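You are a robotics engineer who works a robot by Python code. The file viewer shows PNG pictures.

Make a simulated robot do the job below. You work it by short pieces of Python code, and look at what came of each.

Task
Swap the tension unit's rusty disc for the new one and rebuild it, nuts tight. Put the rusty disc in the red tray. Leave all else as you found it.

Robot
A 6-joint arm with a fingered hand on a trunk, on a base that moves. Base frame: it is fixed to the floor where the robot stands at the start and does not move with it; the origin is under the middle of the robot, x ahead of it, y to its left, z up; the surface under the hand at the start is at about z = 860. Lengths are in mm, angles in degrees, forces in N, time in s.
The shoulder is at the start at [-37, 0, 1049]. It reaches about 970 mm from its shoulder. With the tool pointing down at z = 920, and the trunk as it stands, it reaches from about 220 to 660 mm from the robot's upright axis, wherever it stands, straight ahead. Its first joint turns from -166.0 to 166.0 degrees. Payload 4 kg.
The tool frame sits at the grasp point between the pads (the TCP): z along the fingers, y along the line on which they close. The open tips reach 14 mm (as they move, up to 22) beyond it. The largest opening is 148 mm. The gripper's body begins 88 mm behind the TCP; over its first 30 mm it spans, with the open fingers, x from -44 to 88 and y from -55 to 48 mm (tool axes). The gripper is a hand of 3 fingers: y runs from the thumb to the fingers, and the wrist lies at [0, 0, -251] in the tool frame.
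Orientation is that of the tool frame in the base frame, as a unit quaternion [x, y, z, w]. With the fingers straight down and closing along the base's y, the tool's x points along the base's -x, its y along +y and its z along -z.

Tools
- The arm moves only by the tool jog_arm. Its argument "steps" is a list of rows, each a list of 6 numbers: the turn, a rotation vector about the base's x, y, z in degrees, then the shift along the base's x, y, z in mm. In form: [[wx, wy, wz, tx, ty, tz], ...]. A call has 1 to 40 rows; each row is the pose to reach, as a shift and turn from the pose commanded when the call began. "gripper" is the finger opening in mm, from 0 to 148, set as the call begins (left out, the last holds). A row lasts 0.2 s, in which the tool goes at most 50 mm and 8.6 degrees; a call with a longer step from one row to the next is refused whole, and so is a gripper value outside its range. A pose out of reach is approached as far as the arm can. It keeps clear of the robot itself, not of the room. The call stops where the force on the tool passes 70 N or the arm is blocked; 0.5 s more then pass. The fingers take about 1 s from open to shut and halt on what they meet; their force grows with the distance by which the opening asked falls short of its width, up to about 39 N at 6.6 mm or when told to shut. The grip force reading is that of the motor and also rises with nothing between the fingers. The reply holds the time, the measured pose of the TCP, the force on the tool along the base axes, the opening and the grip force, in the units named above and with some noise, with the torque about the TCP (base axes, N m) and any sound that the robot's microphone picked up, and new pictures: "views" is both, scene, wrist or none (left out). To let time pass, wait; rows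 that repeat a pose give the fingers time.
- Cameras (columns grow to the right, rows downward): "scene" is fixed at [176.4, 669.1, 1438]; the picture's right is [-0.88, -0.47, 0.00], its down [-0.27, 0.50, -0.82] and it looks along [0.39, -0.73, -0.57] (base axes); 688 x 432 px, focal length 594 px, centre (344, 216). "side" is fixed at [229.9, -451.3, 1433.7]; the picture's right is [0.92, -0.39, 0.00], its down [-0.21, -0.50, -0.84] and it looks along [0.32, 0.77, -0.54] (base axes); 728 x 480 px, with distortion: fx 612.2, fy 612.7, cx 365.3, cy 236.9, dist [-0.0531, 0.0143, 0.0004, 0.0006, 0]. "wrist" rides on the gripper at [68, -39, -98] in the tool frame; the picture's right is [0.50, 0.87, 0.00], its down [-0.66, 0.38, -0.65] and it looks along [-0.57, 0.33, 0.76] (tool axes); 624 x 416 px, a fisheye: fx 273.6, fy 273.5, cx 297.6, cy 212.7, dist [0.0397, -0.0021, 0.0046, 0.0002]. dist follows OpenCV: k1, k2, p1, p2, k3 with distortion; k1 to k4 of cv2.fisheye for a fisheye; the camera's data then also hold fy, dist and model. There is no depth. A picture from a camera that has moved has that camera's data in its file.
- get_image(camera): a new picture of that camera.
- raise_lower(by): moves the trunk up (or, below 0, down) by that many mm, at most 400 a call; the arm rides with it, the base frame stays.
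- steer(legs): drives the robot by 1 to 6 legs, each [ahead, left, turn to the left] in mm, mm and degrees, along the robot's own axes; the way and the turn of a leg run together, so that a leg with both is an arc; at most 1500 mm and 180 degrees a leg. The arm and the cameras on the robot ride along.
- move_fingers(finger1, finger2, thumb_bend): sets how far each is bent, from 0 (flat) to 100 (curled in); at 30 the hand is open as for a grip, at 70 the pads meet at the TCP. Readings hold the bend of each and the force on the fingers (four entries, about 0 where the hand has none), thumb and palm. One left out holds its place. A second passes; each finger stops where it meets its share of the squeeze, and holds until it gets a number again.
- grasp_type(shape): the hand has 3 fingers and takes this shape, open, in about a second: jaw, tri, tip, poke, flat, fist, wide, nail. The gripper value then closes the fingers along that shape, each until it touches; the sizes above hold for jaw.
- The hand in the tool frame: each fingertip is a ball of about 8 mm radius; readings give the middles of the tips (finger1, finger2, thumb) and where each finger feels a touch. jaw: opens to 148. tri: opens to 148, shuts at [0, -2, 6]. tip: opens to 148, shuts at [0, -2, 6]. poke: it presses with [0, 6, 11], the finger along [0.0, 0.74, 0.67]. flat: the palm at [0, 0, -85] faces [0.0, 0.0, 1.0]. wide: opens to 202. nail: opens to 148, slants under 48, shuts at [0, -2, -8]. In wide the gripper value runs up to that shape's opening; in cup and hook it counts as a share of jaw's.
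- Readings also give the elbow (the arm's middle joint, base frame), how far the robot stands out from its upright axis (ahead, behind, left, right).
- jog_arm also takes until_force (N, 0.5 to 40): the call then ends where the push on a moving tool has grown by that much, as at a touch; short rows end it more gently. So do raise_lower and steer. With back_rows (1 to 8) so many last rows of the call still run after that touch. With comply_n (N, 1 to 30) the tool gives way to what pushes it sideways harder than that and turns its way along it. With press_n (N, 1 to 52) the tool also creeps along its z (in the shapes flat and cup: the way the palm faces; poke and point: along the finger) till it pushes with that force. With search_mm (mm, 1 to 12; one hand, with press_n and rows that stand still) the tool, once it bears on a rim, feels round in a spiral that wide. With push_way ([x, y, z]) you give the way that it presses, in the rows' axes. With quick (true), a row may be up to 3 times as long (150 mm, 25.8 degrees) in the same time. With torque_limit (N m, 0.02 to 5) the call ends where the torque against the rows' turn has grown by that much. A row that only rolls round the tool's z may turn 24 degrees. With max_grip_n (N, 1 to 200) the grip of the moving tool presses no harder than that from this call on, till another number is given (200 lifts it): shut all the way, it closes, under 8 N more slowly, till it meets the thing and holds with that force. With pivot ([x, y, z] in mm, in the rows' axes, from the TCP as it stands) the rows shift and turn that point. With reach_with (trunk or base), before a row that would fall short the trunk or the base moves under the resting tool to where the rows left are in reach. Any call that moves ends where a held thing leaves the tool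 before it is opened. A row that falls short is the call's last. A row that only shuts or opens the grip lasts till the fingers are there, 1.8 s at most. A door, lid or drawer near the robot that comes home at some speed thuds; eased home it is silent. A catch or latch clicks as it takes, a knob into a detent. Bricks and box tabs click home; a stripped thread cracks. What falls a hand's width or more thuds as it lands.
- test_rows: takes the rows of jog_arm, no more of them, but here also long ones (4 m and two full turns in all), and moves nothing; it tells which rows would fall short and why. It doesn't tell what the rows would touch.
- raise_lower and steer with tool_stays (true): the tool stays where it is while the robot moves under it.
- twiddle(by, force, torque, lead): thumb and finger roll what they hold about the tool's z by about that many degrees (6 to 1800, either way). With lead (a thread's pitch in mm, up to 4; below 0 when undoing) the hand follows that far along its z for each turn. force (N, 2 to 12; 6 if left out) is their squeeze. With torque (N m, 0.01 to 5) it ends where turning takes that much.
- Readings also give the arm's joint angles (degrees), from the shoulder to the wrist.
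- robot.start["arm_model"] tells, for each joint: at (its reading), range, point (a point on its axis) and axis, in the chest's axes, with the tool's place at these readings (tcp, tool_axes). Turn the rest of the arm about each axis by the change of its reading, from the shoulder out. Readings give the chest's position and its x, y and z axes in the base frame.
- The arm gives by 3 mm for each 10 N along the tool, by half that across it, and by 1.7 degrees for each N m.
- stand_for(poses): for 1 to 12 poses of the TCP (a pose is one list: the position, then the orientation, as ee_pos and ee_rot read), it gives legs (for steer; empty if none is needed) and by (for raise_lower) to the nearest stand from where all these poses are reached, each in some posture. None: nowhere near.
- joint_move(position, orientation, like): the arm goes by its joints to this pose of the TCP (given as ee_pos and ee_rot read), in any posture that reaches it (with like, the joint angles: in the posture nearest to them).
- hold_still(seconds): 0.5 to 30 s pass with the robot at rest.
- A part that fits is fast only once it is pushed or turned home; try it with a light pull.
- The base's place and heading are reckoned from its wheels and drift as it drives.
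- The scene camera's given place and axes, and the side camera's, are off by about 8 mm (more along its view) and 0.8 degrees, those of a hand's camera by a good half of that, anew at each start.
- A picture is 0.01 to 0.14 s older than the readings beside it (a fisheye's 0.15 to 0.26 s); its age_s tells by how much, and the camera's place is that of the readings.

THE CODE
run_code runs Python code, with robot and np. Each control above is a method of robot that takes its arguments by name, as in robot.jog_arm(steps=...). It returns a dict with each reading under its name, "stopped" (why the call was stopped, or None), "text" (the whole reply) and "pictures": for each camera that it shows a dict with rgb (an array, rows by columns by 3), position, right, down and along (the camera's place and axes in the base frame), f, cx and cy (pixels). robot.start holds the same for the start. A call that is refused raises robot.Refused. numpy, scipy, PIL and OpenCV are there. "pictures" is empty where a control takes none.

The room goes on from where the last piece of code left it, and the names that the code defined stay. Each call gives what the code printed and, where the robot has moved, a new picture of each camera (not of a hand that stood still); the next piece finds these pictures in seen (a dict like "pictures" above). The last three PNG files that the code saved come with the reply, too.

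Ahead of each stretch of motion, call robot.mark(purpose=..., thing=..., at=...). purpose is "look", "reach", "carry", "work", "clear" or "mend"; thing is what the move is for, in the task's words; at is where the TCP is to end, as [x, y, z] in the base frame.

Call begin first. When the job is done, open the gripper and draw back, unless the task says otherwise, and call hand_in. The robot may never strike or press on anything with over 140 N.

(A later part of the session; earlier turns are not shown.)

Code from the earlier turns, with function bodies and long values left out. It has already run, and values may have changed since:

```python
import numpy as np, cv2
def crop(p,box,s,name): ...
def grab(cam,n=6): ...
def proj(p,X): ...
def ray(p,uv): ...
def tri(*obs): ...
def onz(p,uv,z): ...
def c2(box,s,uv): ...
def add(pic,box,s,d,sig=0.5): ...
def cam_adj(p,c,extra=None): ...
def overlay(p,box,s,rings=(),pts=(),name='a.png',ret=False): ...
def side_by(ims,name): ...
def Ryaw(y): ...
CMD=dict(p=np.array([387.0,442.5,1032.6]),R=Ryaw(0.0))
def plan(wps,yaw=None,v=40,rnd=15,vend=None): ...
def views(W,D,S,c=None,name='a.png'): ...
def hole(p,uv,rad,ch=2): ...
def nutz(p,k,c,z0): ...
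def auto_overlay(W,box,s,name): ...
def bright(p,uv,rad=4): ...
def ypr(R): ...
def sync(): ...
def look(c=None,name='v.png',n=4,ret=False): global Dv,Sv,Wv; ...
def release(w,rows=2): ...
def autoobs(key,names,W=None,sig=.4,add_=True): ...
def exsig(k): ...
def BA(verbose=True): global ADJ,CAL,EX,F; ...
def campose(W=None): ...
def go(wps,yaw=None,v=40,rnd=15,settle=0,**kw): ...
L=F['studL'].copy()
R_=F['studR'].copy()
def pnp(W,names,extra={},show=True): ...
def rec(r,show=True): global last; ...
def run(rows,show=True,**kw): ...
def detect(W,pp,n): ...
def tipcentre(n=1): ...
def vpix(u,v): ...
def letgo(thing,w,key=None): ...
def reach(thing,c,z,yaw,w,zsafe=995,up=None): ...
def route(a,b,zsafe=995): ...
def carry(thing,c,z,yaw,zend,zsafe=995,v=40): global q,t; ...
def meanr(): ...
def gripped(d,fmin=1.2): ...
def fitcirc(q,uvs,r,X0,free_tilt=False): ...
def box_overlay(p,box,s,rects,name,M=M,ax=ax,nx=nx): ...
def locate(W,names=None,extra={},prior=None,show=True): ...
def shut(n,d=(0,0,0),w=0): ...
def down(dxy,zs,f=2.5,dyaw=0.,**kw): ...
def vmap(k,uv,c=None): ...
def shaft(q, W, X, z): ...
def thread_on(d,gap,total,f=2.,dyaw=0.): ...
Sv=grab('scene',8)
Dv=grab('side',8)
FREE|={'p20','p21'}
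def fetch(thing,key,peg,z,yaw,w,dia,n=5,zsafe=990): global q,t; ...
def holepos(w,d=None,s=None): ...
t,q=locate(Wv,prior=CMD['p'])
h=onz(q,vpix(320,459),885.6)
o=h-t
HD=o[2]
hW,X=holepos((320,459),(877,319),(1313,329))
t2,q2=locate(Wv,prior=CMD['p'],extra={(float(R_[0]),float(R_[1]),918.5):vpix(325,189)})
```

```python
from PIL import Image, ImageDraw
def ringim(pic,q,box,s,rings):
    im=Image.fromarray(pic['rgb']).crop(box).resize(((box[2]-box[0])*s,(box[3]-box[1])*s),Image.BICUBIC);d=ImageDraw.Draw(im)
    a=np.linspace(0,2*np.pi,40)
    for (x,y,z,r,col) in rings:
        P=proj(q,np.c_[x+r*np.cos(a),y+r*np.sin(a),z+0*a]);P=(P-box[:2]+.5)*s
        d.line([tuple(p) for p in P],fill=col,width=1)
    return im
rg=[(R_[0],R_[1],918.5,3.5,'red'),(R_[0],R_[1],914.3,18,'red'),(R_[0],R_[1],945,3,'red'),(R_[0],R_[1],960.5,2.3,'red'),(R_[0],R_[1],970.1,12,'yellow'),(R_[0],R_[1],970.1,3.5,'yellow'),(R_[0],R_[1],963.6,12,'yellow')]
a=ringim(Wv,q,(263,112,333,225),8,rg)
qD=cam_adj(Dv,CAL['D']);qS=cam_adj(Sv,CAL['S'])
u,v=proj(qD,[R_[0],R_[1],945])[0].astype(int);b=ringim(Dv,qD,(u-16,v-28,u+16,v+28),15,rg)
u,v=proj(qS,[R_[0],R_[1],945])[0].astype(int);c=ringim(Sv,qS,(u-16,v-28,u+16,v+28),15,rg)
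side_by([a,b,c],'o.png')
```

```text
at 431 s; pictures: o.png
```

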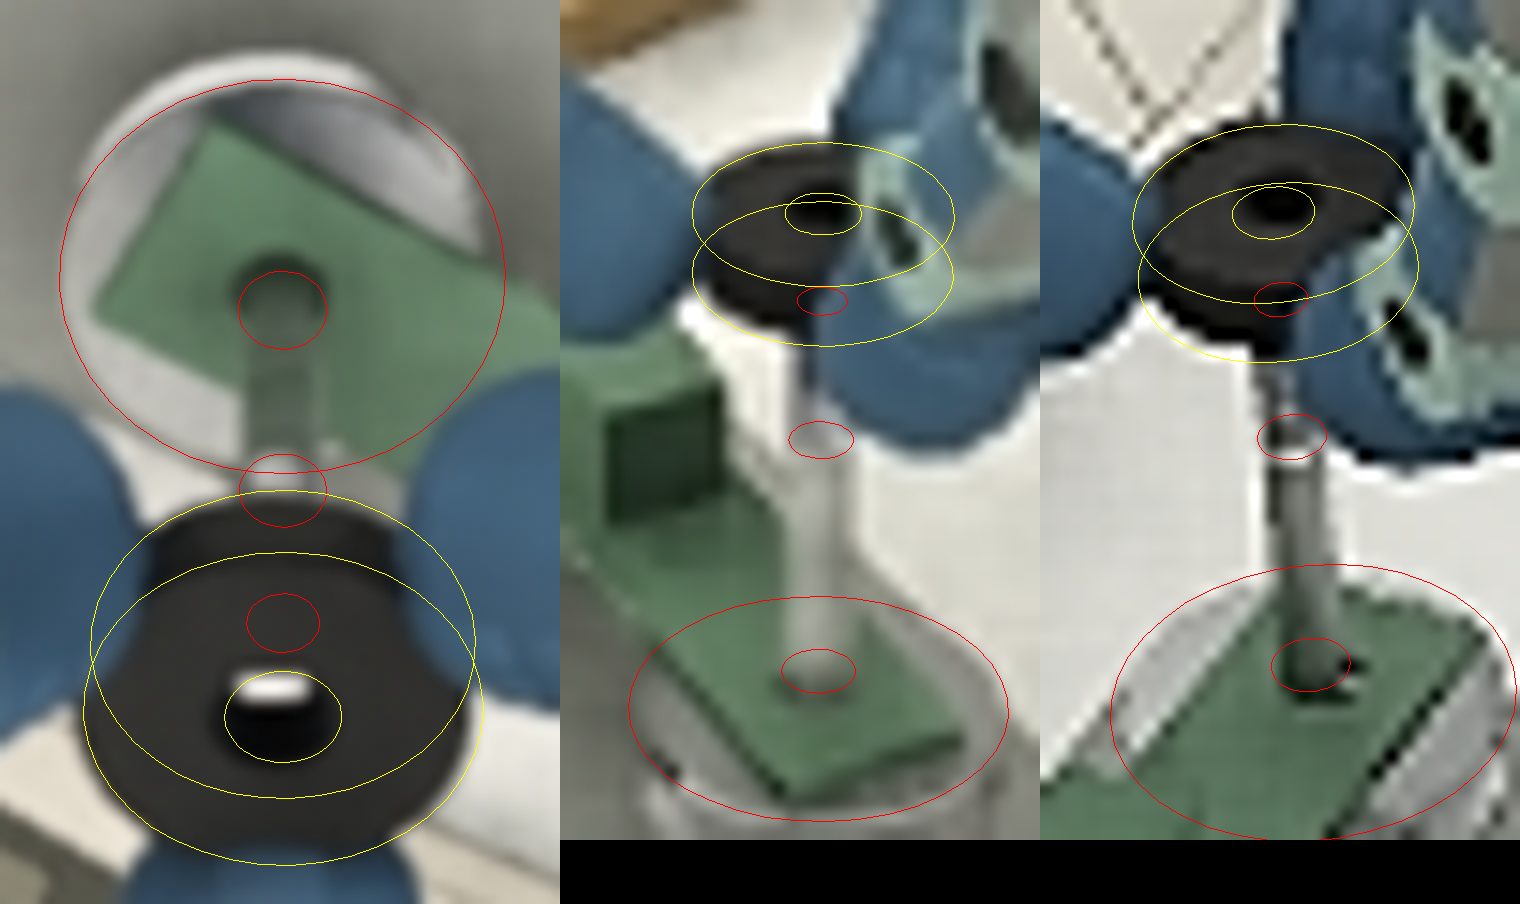

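```python
r=thread_on((0.0,0.6),4,43.2,f=3)
print(r['stopped']);look()
```

```text
t 435.9 pos [515.6, 197.1, 932.0] ypr [4.2, 0.0, -0.0] F [-0.8, 0.4, 0.6] w 19.8 ff [4.5, 4.3, 0.0, 0.0, 4.8, 0.0] J6 -118.1 
   tips [[15.1, 8.7, 6.6], [-16.3, 7.2, 7.0], [0.3, -17.7, 5.7]] ['touch: [[12.1, 4.9, 6.5], [-9.8, 5.2, 5.8], [-1.2, -11.8, 5.3]]'] 
went down 44.59 to [514.83 195.54 930.42]
None
campose [514.44 196.87 931.06] [ 4.44  0.07 -0.01] cmd [514.83 195.54 930.42]
at 436 s; pictures: scene, wrist, side, v.png
```

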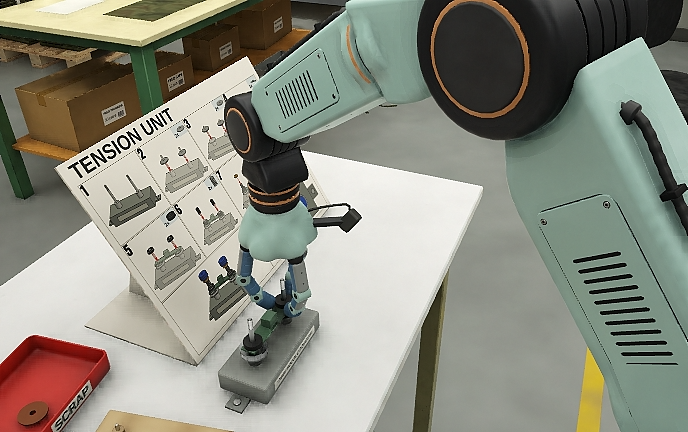

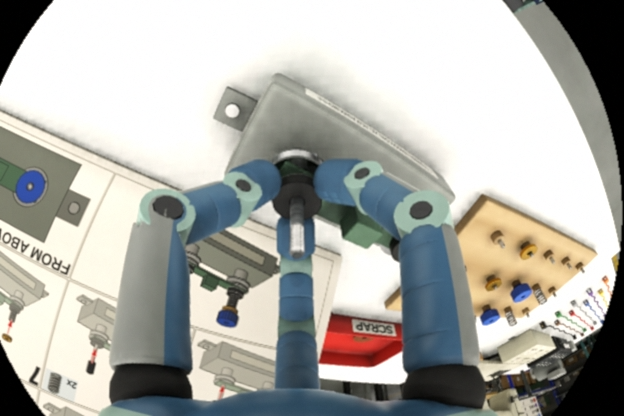

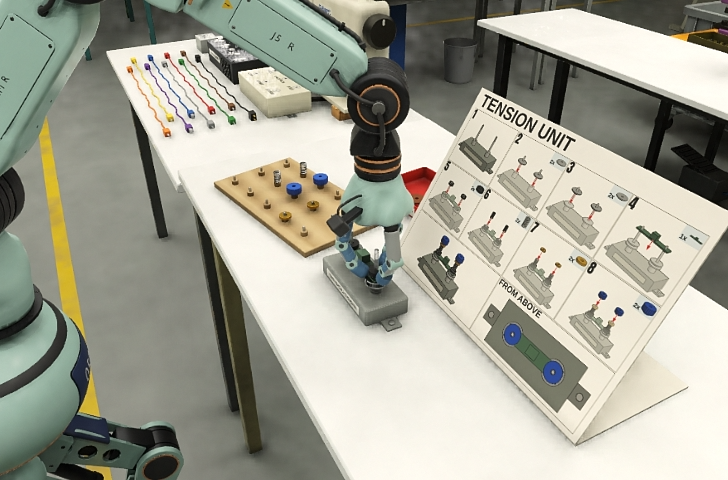

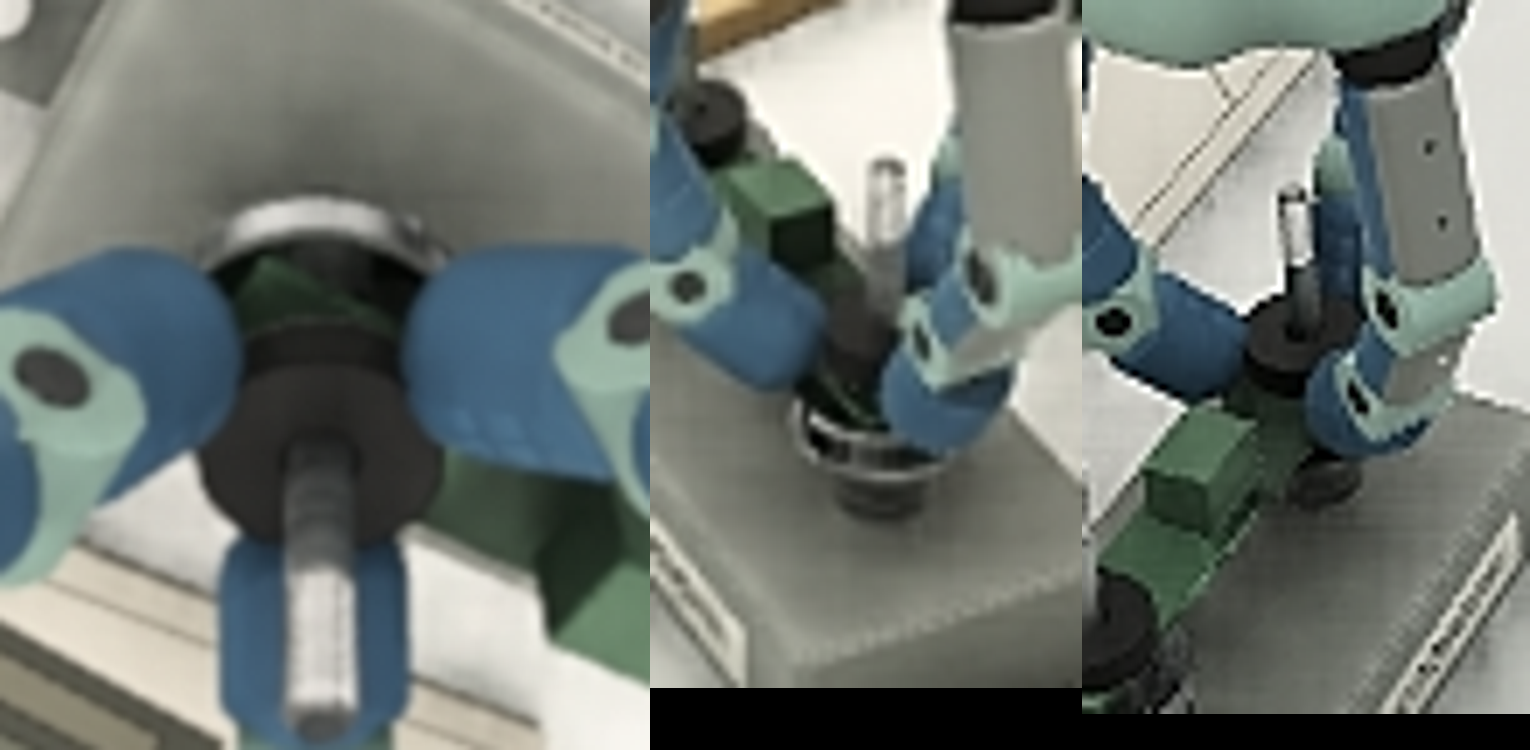

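```python
letgo('right cup',36)
ok=fetch('left spring','springL','p13',898.5,34,28,14,n=5,zsafe=992);print(ok,t)
```

```text
t 437.1 pos [515.6, 197.1, 932.1] ypr [4.2, 0.0, -0.0] F [0.1, -0.5, 0.0] w 34.9 ff [0.1, 0.0, 0.1, 0.1, 0.1, 0.0] J6 -118.1 
   tips [[21.9, 13.2, 6.2], [-22.0, 12.6, 5.8], [-0.7, -26.1, 6.3]] ['mean force: [-0.15, -0.06, -0.18]'] 
locate [515.21 195.78 930.07] cmd [514.83 195.54 930.42] corr [ 0.74 -1.03 -1.09  0.    0.   -0.04] {'p00': 0.3, 'p02': 0.2, 'p03': 0.3, 'scrR': 0.1}
t 441.2 pos [482.6, 596.3, 900.0] ypr [34.3, 0.1, -0.0] F [0.2, -0.5, -0.4] w 28.1 ff [0.1, 0.0, 0.0, 0.0, 0.0, 0.0] J6 -95.3 
   tips [[17.7, 10.8, 4.9], [-18.4, 10.3, 5.6], [0.9, -21.8, 6.7]] ['mean force: [0.2, -0.18, -0.02]'] 
campose [482.2  596.11 900.49] [34.13  0.09 -0.08] cmd [481.48 595.93 898.5 ]
locate [481.34 595.03 899.18] cmd [481.48 595.93 898.5 ] corr [-0.83 -1.04 -1.27 -0.03  0.    0.02] {'p03': 0.0, 'p11': 0.1, 'p14': 0.1, 'p21': 0.1}
error [ 0.14  0.9  -0.68]
t 443.3 pos [483.1, 596.8, 900.4] ypr [34.3, 0.1, -0.0] F [1.3, -0.4, 0.3] w 10.1 ff [2.9, 3.4, 0.1, 0.0, 3.6, 0.0] J6 -95.2 
   tips [[10.7, 7.1, 5.6], [-11.3, 7.0, 5.1], [1.3, -12.5, 6.3]] ['mean force: [0.08, -0.18, -0.21]', 'touch: [[4.7, 4.3, 5.1], [-7.3, 3.4, 5.4], [-1.2, -5.5, 6.5]]'] 
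grip dia ~ 14.4 OK
campose [481.67 597.45 900.51] [34.22  0.05 -0.09] cmd [481.45 595.75 898.64]
locate [480.91 595.51 898.89] cmd [481.45 595.75 898.64] corr [-0.78 -1.88 -1.58 -0.02  0.01 -0.03] {'p03': 0.1, 'p04': 0.1, 'p11': 0.2, 'p14': 0.1, 'p21': 0.1}
True [480.90619966 595.51136476 898.89337474]
at 443 s; pictures: scene, wrist, side, v0.png
```

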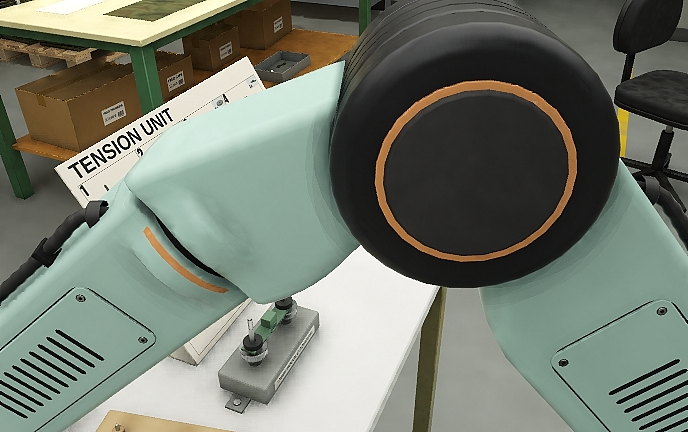

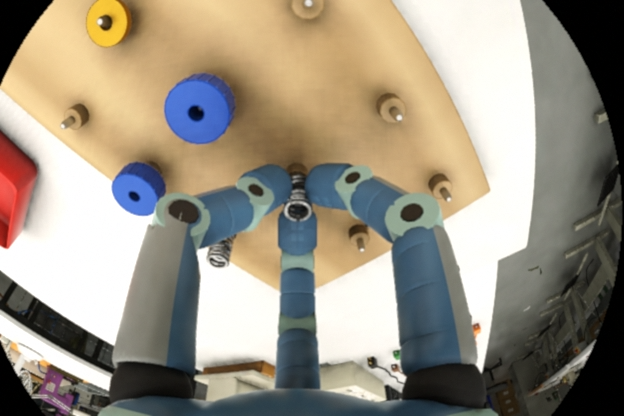

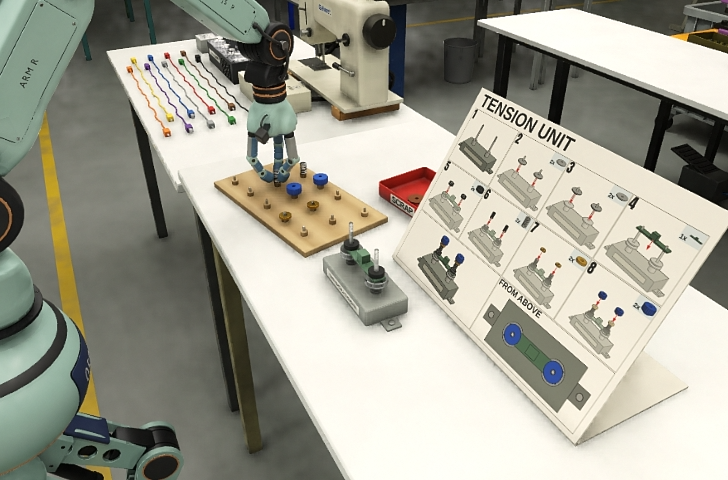

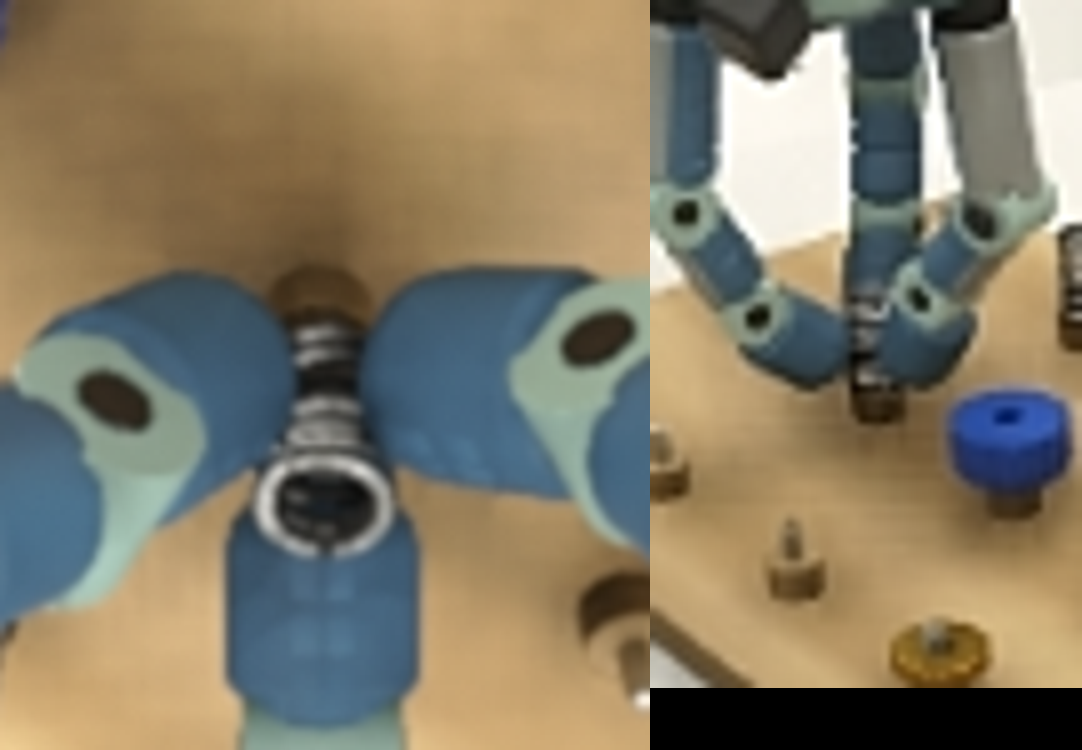

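```python
h=onz(q,vpix(323,503),900.8);o=h-t;HD=o[2];print(h,o)
FREE.add('p10') if isinstance(FREE,set) else FREE.append('p10')
carry('left spring',L[:2]-o[:2],985,34,944.6,zsafe=1002,v=40)
gripped(14);print(FREE)
```

```text
[481.5 597.  900.8] [0.59380034 1.48863524 1.90662526]
t 446.6 pos [509.9, 274.9, 986.5] ypr [34.3, 0.1, -0.0] F [0.5, -1.2, -0.1] w 9.9 ff [3.1, 4.0, 0.1, 0.0, 4.1, 0.0] J6 -138.5 
   tips [[11.2, 6.2, 4.9], [-11.3, 7.0, 5.1], [1.3, -12.5, 6.3]] ['mean force: [-0.39, 0.05, -0.47]', 'touch: [[5.1, 5.0, 4.7], [-6.3, 2.9, 5.9], [-0.6, -5.4, 6.6]]'] 
campose [509.94 274.51 985.47] [34.16 -0.   -0.15] cmd [509.2  274.62 985.  ]
locate [510.46 274.27 984.13] cmd [509.2  274.62 985.  ] corr [ 0.67 -0.16 -1.23 -0.08  0.03  0.08] {'p10': 0.2, 'p21': 0.5, 'studR': 0.3}
grip dia ~ 14.4 OK
{'p20', 'p11', 'p02', 'p01', 'p14', 'p10', 'p04', 'p00', 'p21', 'p24', 'p03'}
at 447 s; pictures: scene, wrist, side, v.png
```

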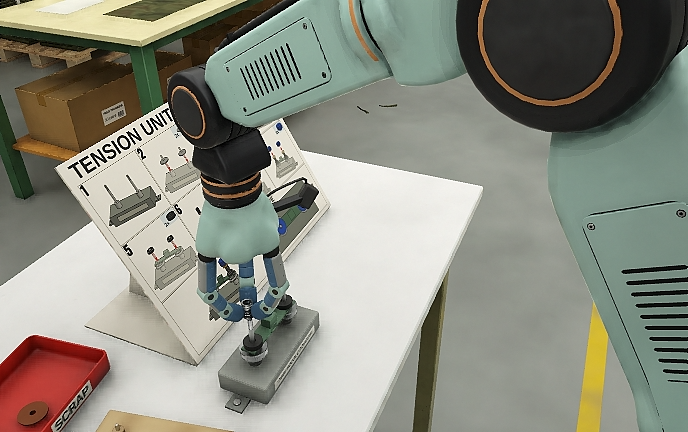

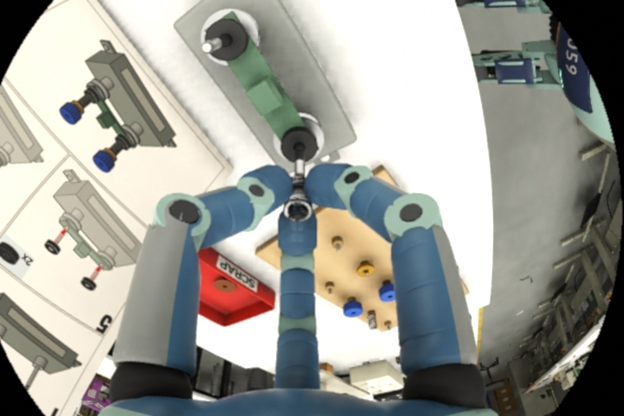

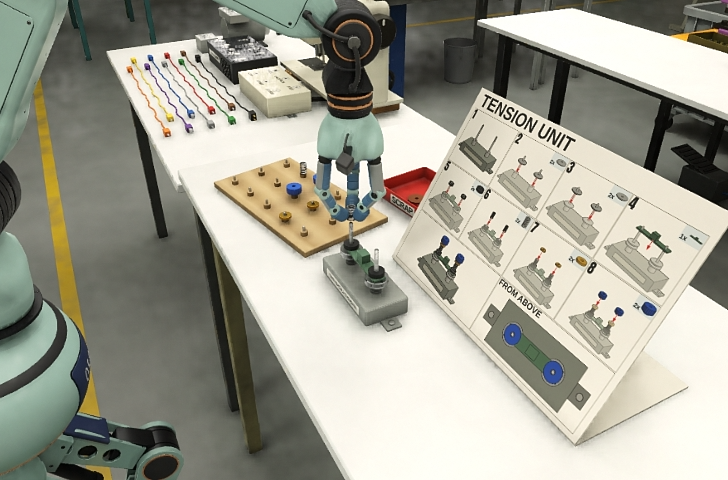

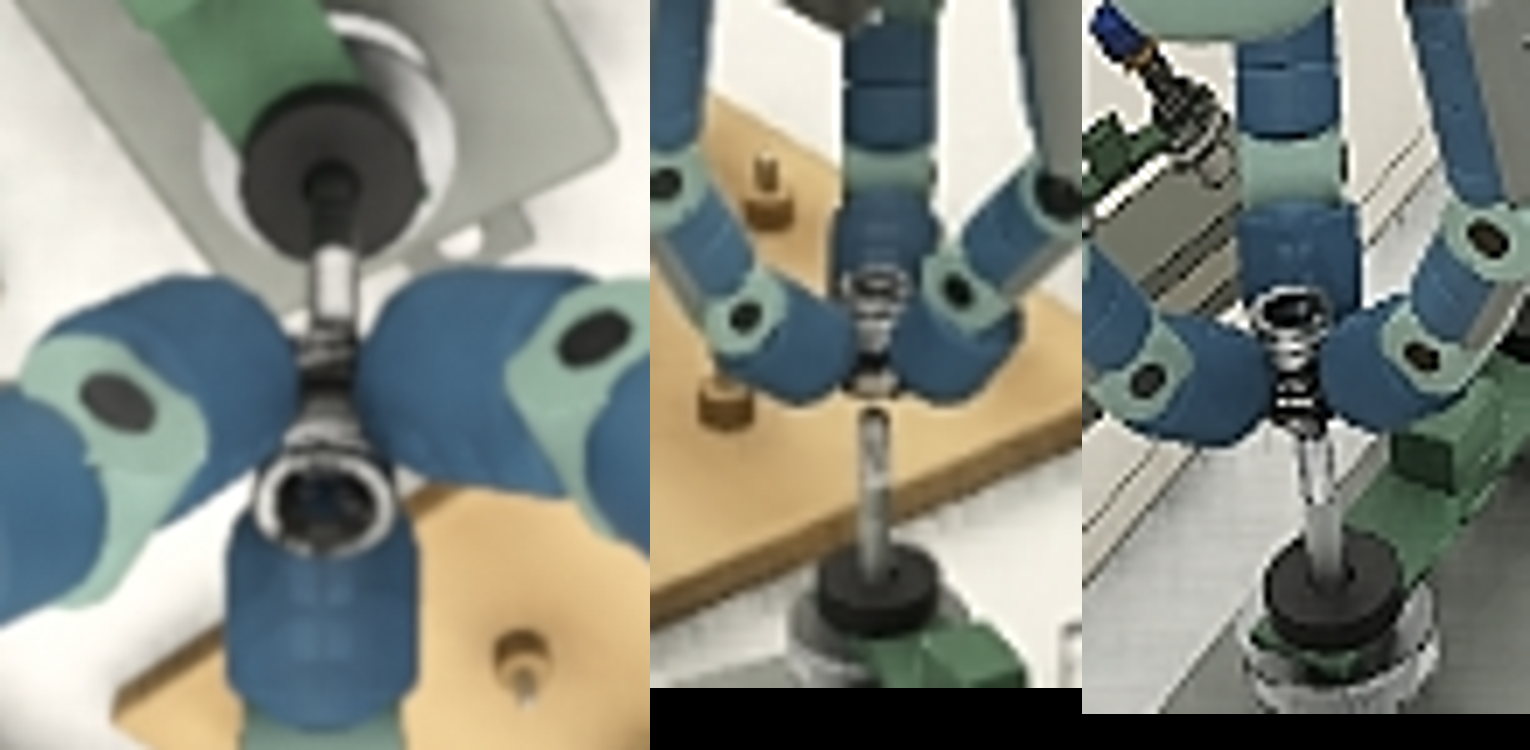

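```python
hW,X=holepos((323,501),(875,285),(1289,311))
print(L[:2]-hW[:2],L[:2]-X[:2])
def chk(c,rings,zc=965):
    rg=[(c[0],c[1],z,r,col) for z,r,col in rings]
    a=ringim(Wv,q,(263,122,333,235),8,rg)
    qD=cam_adj(Dv,CAL['D']);qS=cam_adj(Sv,CAL['S'])
    u,v=proj(qD,[c[0],c[1],zc])[0].astype(int);b=ringim(Dv,qD,(u-16,v-28,u+16,v+28),15,rg)
    u,v=proj(qS,[c[0],c[1],zc])[0].astype(int);c_=ringim(Sv,qS,(u-16,v-28,u+16,v+28),15,rg)
    side_by([a,b,c_],'o.png')
chk(L,[(925,12,'red'),(945,3,'red'),(960.5,2.3,'red'),(X[2],7,'yellow'),(X[2]-21.5,7,'yellow')],955)
```

```text
wrist [510.9 275.6 986. ] tri [510.9 276.2 986.3] [0.7, 0.6, 0.3]
[-1.1020053   0.50413193] [-1.1020053  -0.09586807]
at 447 s; pictures: o.png
```

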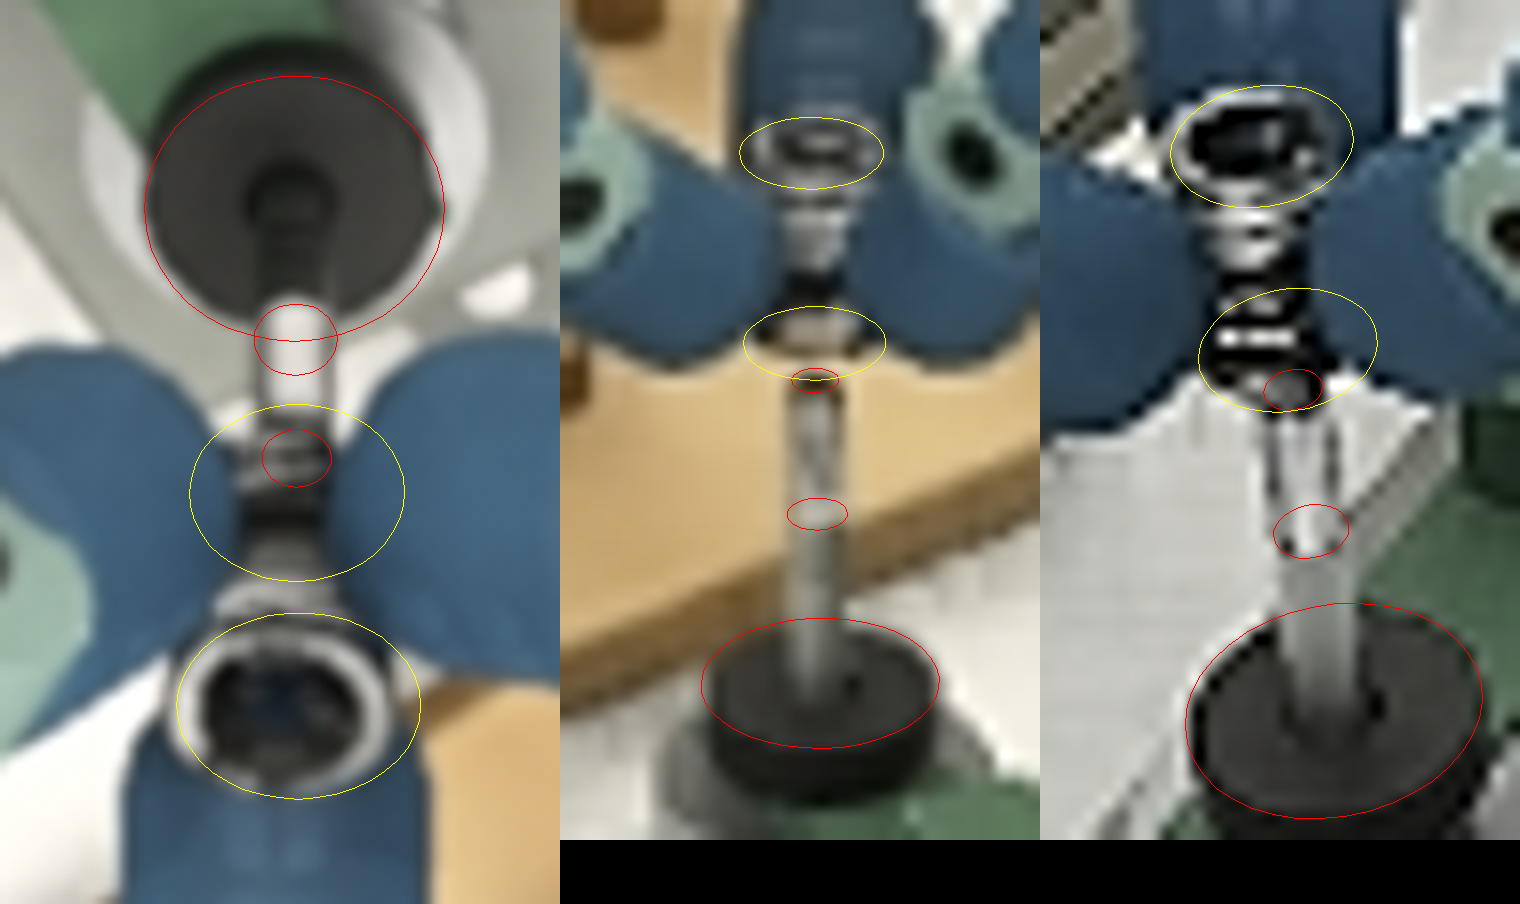

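```python
r=thread_on((-0.8,0.1),4,39.5,f=2.5)
print(r['stopped']);look()
```

```text
t 451.2 pos [509.7, 274.8, 944.1] ypr [34.3, 0.1, -0.0] F [-0.5, -0.3, 1.2] w 11.3 ff [4.0, 4.7, 0.1, 0.0, 4.6, 0.1] J6 -138.5 
   tips [[11.2, 6.2, 4.9], [-11.3, 7.0, 5.1], [-0.1, -12.0, 4.5]] ['touch: [[5.6, 3.2, 4.5], [-7.2, 3.2, 4.9], [-1.1, -5.7, 5.1]]'] 
went down 40.96 to [509.66 274.37 942.61]
None
campose [509.   276.42 944.51] [34.25  0.07 -0.  ] cmd [509.66 274.37 942.61]
at 451 s; pictures: scene, wrist, side, v.png
```

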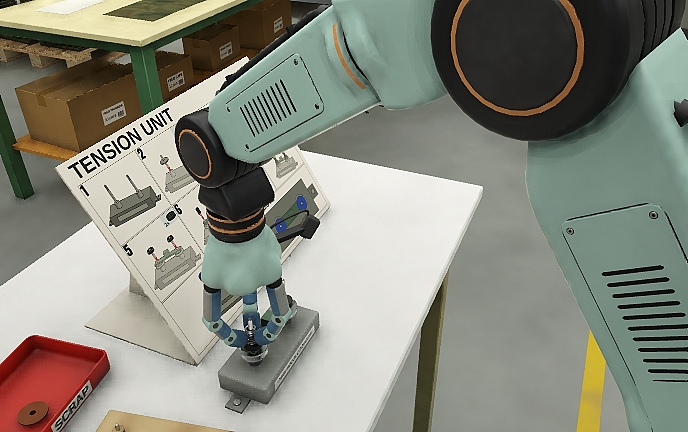

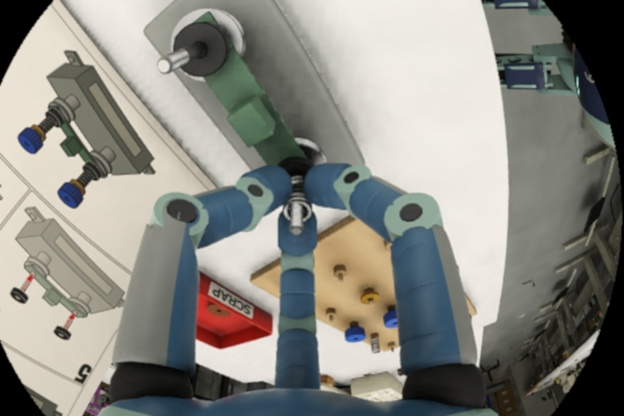

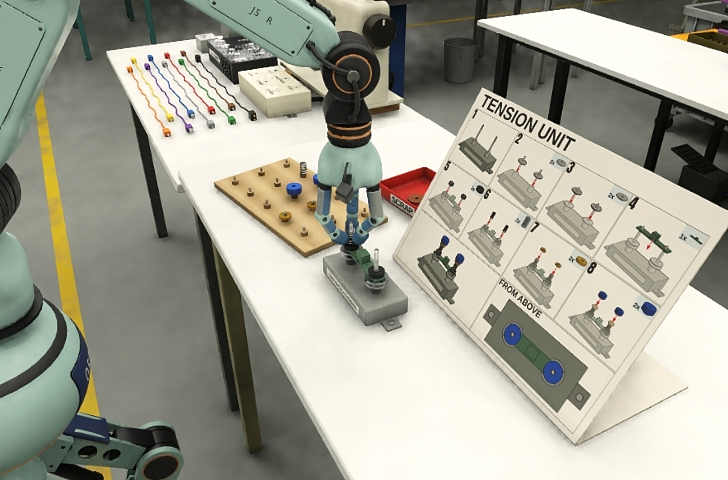

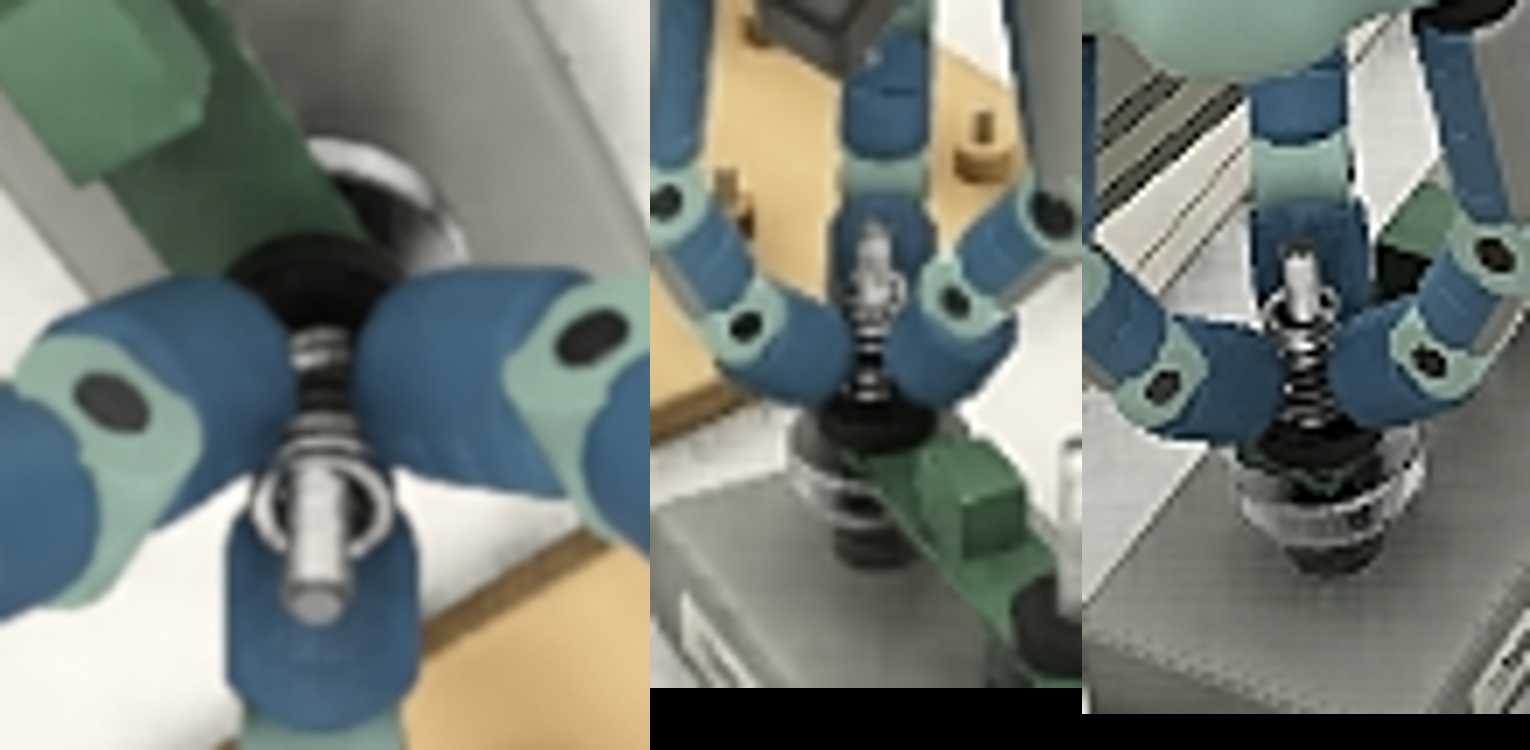

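```python
letgo('left spring',28)
FREE.add('p13')
ok=fetch('right spring','springR','p23',898.5,34,28,14,n=5,zsafe=992);print(ok,t)
```

```text
t 452.4 pos [509.7, 274.8, 944.1] ypr [34.3, 0.1, -0.0] F [-0.1, 1.1, 0.2] w 29.9 ff [0.0, 0.0, 0.0, 0.0, 0.0, 0.0] J6 -138.5 
   tips [[19.4, 11.0, 5.0], [-19.6, 11.2, 4.8], [-0.1, -22.3, 5.9]] ['mean force: [0.03, 0.17, 0.33]'] 
locate [509.5  274.97 943.25] cmd [509.66 274.37 942.61] corr [ 0.44 -1.4  -1.22 -0.03  0.01  0.03] {'p00': 0.3, 'studR': 0.1}
t 455.9 pos [538.7, 613.4, 897.1] ypr [34.3, 0.1, -0.0] F [0.0, 0.2, -0.4] w 29.9 ff [0.0, 0.0, 0.0, 0.0, 0.0, 0.1] J6 -97.0 
   tips [[19.4, 11.0, 5.0], [-19.6, 11.2, 4.8], [-0.1, -22.3, 5.9]] ['mean force: [0.35, 0.11, -0.25]'] 
campose [537.48 614.11 897.72] [34.27  0.07 -0.07] cmd [539.19 612.73 898.5 ]
locate [537.67 612.85 898.09] cmd [539.19 612.73 898.5 ] corr [ 0.14 -1.19  0.4  -0.02  0.01 -0.06] {'p03': 0.3, 'p04': 0.2, 'p13': 0.2, 'p21': 0.2, 'p24': 0.1}
error [ 1.52 -0.11  0.41]
t 457.4 pos [540.7, 612.2, 900.2] ypr [34.3, 0.1, -0.0] F [-0.2, -0.9, 0.2] w 9.7 ff [3.7, 4.2, 0.1, 0.0, 4.1, 0.0] J6 -97.1 
   tips [[12.5, 7.1, 5.1], [-11.8, 6.7, 5.2], [0.2, -10.8, 6.5]] ['mean force: [-0.07, 0.09, 0.12]', 'touch: [[6.2, 5.1, 4.9], [-6.6, 4.2, 6.0], [0.4, -4.3, 6.1]]'] 
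grip dia ~ 14.6 OK
campose [539.47 613.54 899.01] [34.22  0.05 -0.09] cmd [538.89 612.75 898.42]
locate [539.22 612.06 899.15] cmd [538.89 612.75 898.42] corr [-0.29 -1.41  0.18 -0.03 -0.01 -0.02] {'p03': 0.1, 'p04': 0.1, 'p13': 0.1, 'p14': 0.2, 'p21': 0.2, 'p24': 0.3}
True [539.21796985 612.06004745 899.1545086 ]
at 457 s; pictures: scene, wrist, side, v0.png
```

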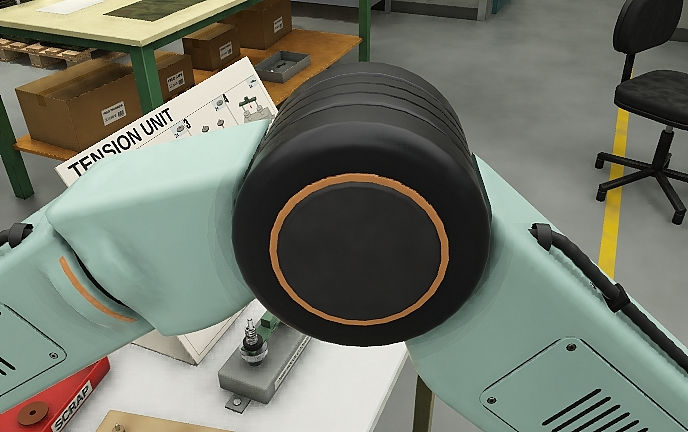

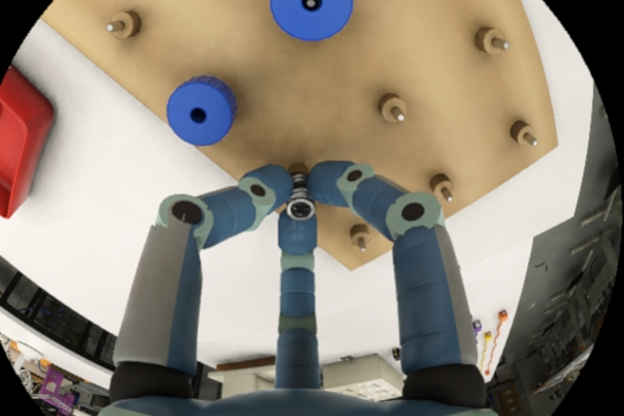

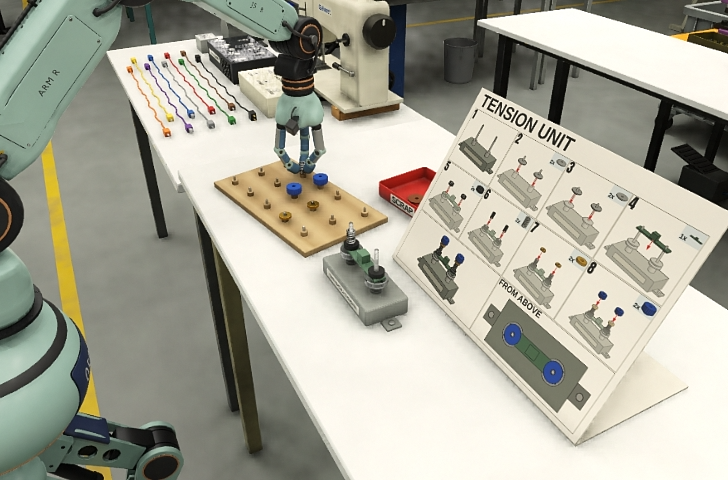

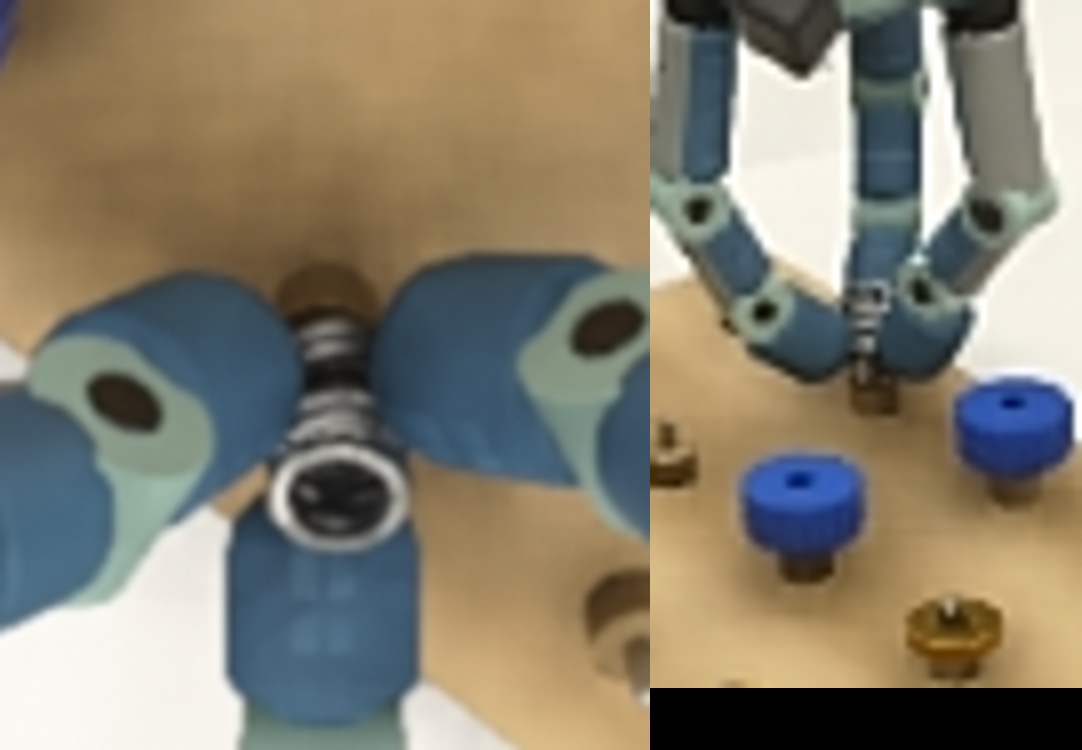

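```python
h=onz(q,vpix(338,496),900.8);o=h-t;HD=o[2];print(h,o)
carry('right spring',R_[:2]-o[:2],985,34,944.3,zsafe=1002,v=40)
FREE.add('p23');gripped(14)
```

```text
[538.3 613.6 900.8] [-0.91796985  1.53995255  1.6454914 ]
t 461.3 pos [518.5, 196.4, 985.6] ypr [34.3, 0.1, -0.0] F [-0.1, -0.4, 0.1] w 9.7 ff [3.5, 4.1, 0.0, 0.0, 3.8, 0.0] J6 -147.5 
   tips [[12.5, 7.1, 5.1], [-11.8, 6.7, 5.2], [0.2, -10.8, 6.5]] ['mean force: [-0.02, -0.16, -0.16]', 'touch: [[6.0, 4.5, 5.1], [-7.1, 3.6, 6.4], [-0.7, -5.1, 5.8]]'] 
campose [518.7  195.7  984.52] [34.1   0.06 -0.08] cmd [516.95 194.83 985.  ]
locate [517.66 196.63 984.05] cmd [516.95 194.83 985.  ] corr [-0.96  0.91 -0.46 -0.01  0.    0.06] {'p10': 0.1, 'p11': 0.3, 'scrR': 0.3}
grip dia ~ 14.6 OK
at 461 s; pictures: scene, wrist, side, v.png
```

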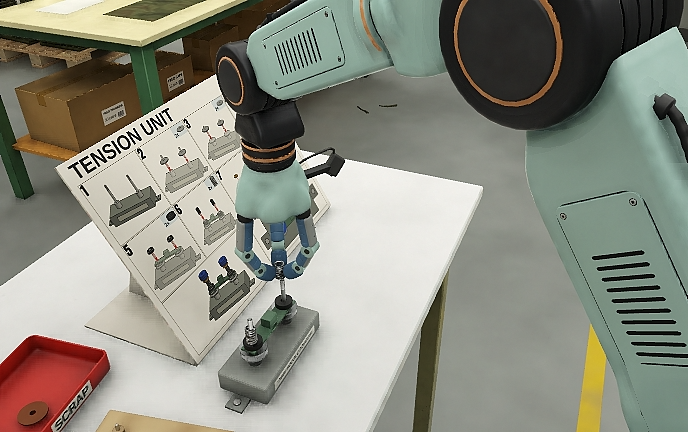

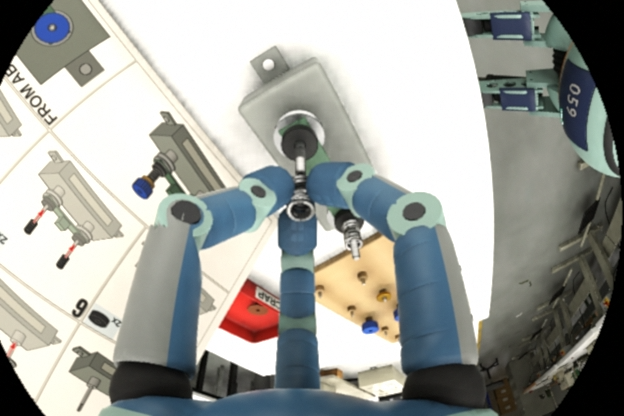

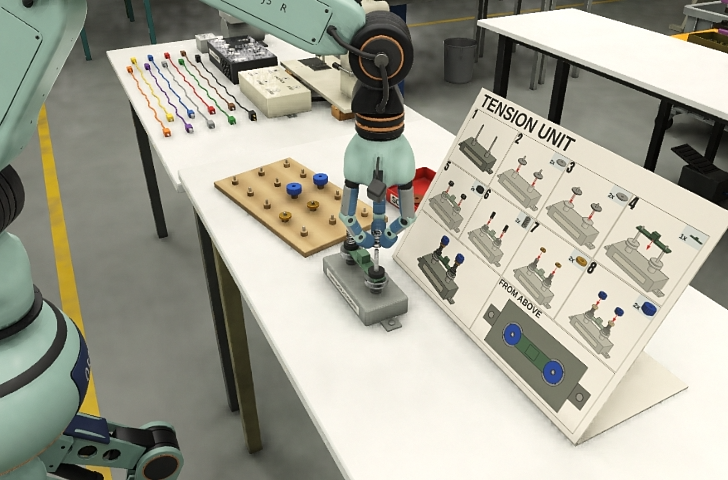

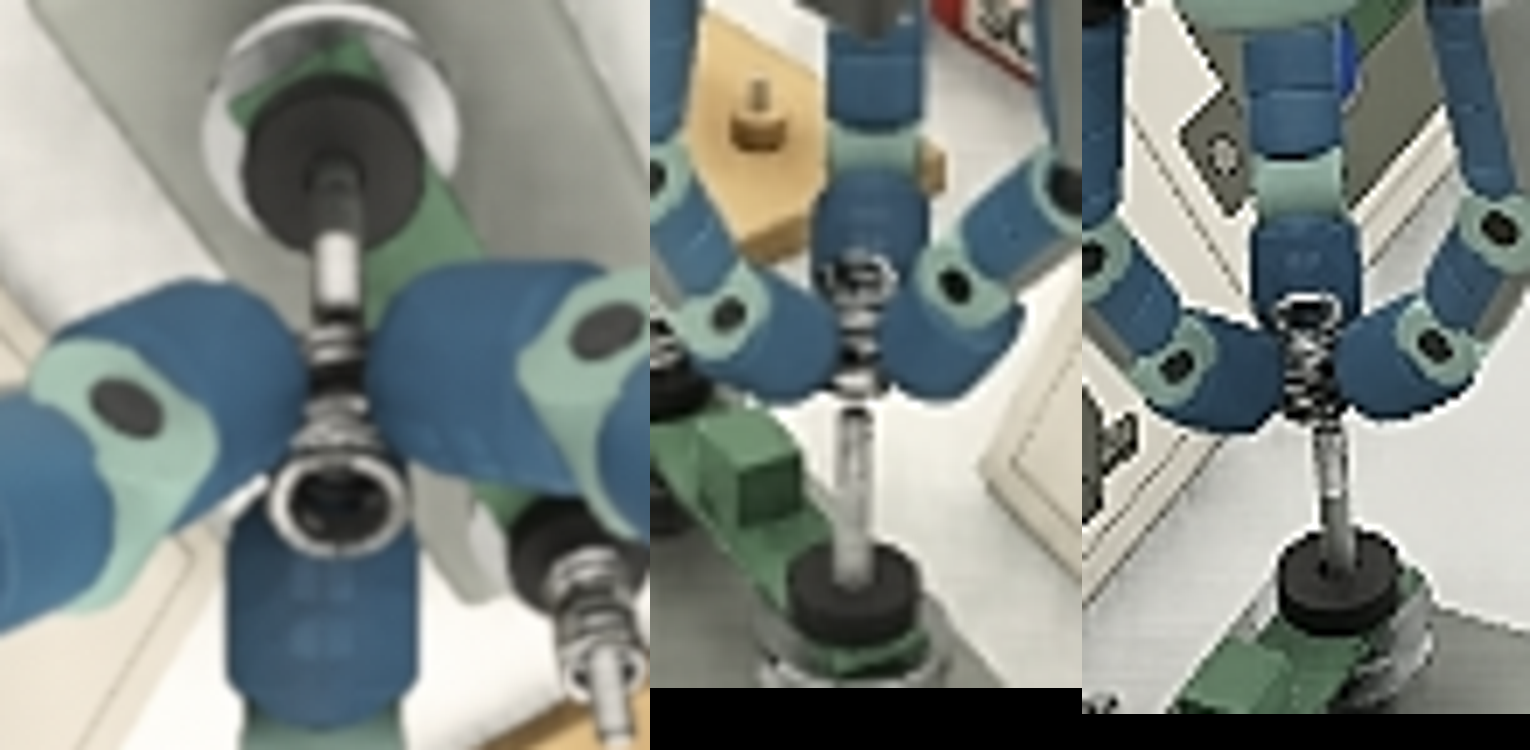

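```python
hW,X=holepos((338,503),(857,272),(1308,314))
print(R_[:2]-hW[:2],R_[:2]-X[:2])
chk(R_,[(925,12,'red'),(945,3,'red'),(960.5,2.3,'red'),(X[2],7,'yellow'),(X[2]-21.5,7,'yellow')],955)
```

```text
wrist [517.1 199.  985.7] tri [517.  198.4 986.5] [0.2, 0.4, 0.2]
[-1.06451854 -2.63027757] [-0.96451854 -2.03027757]
at 461 s; pictures: o.png
```

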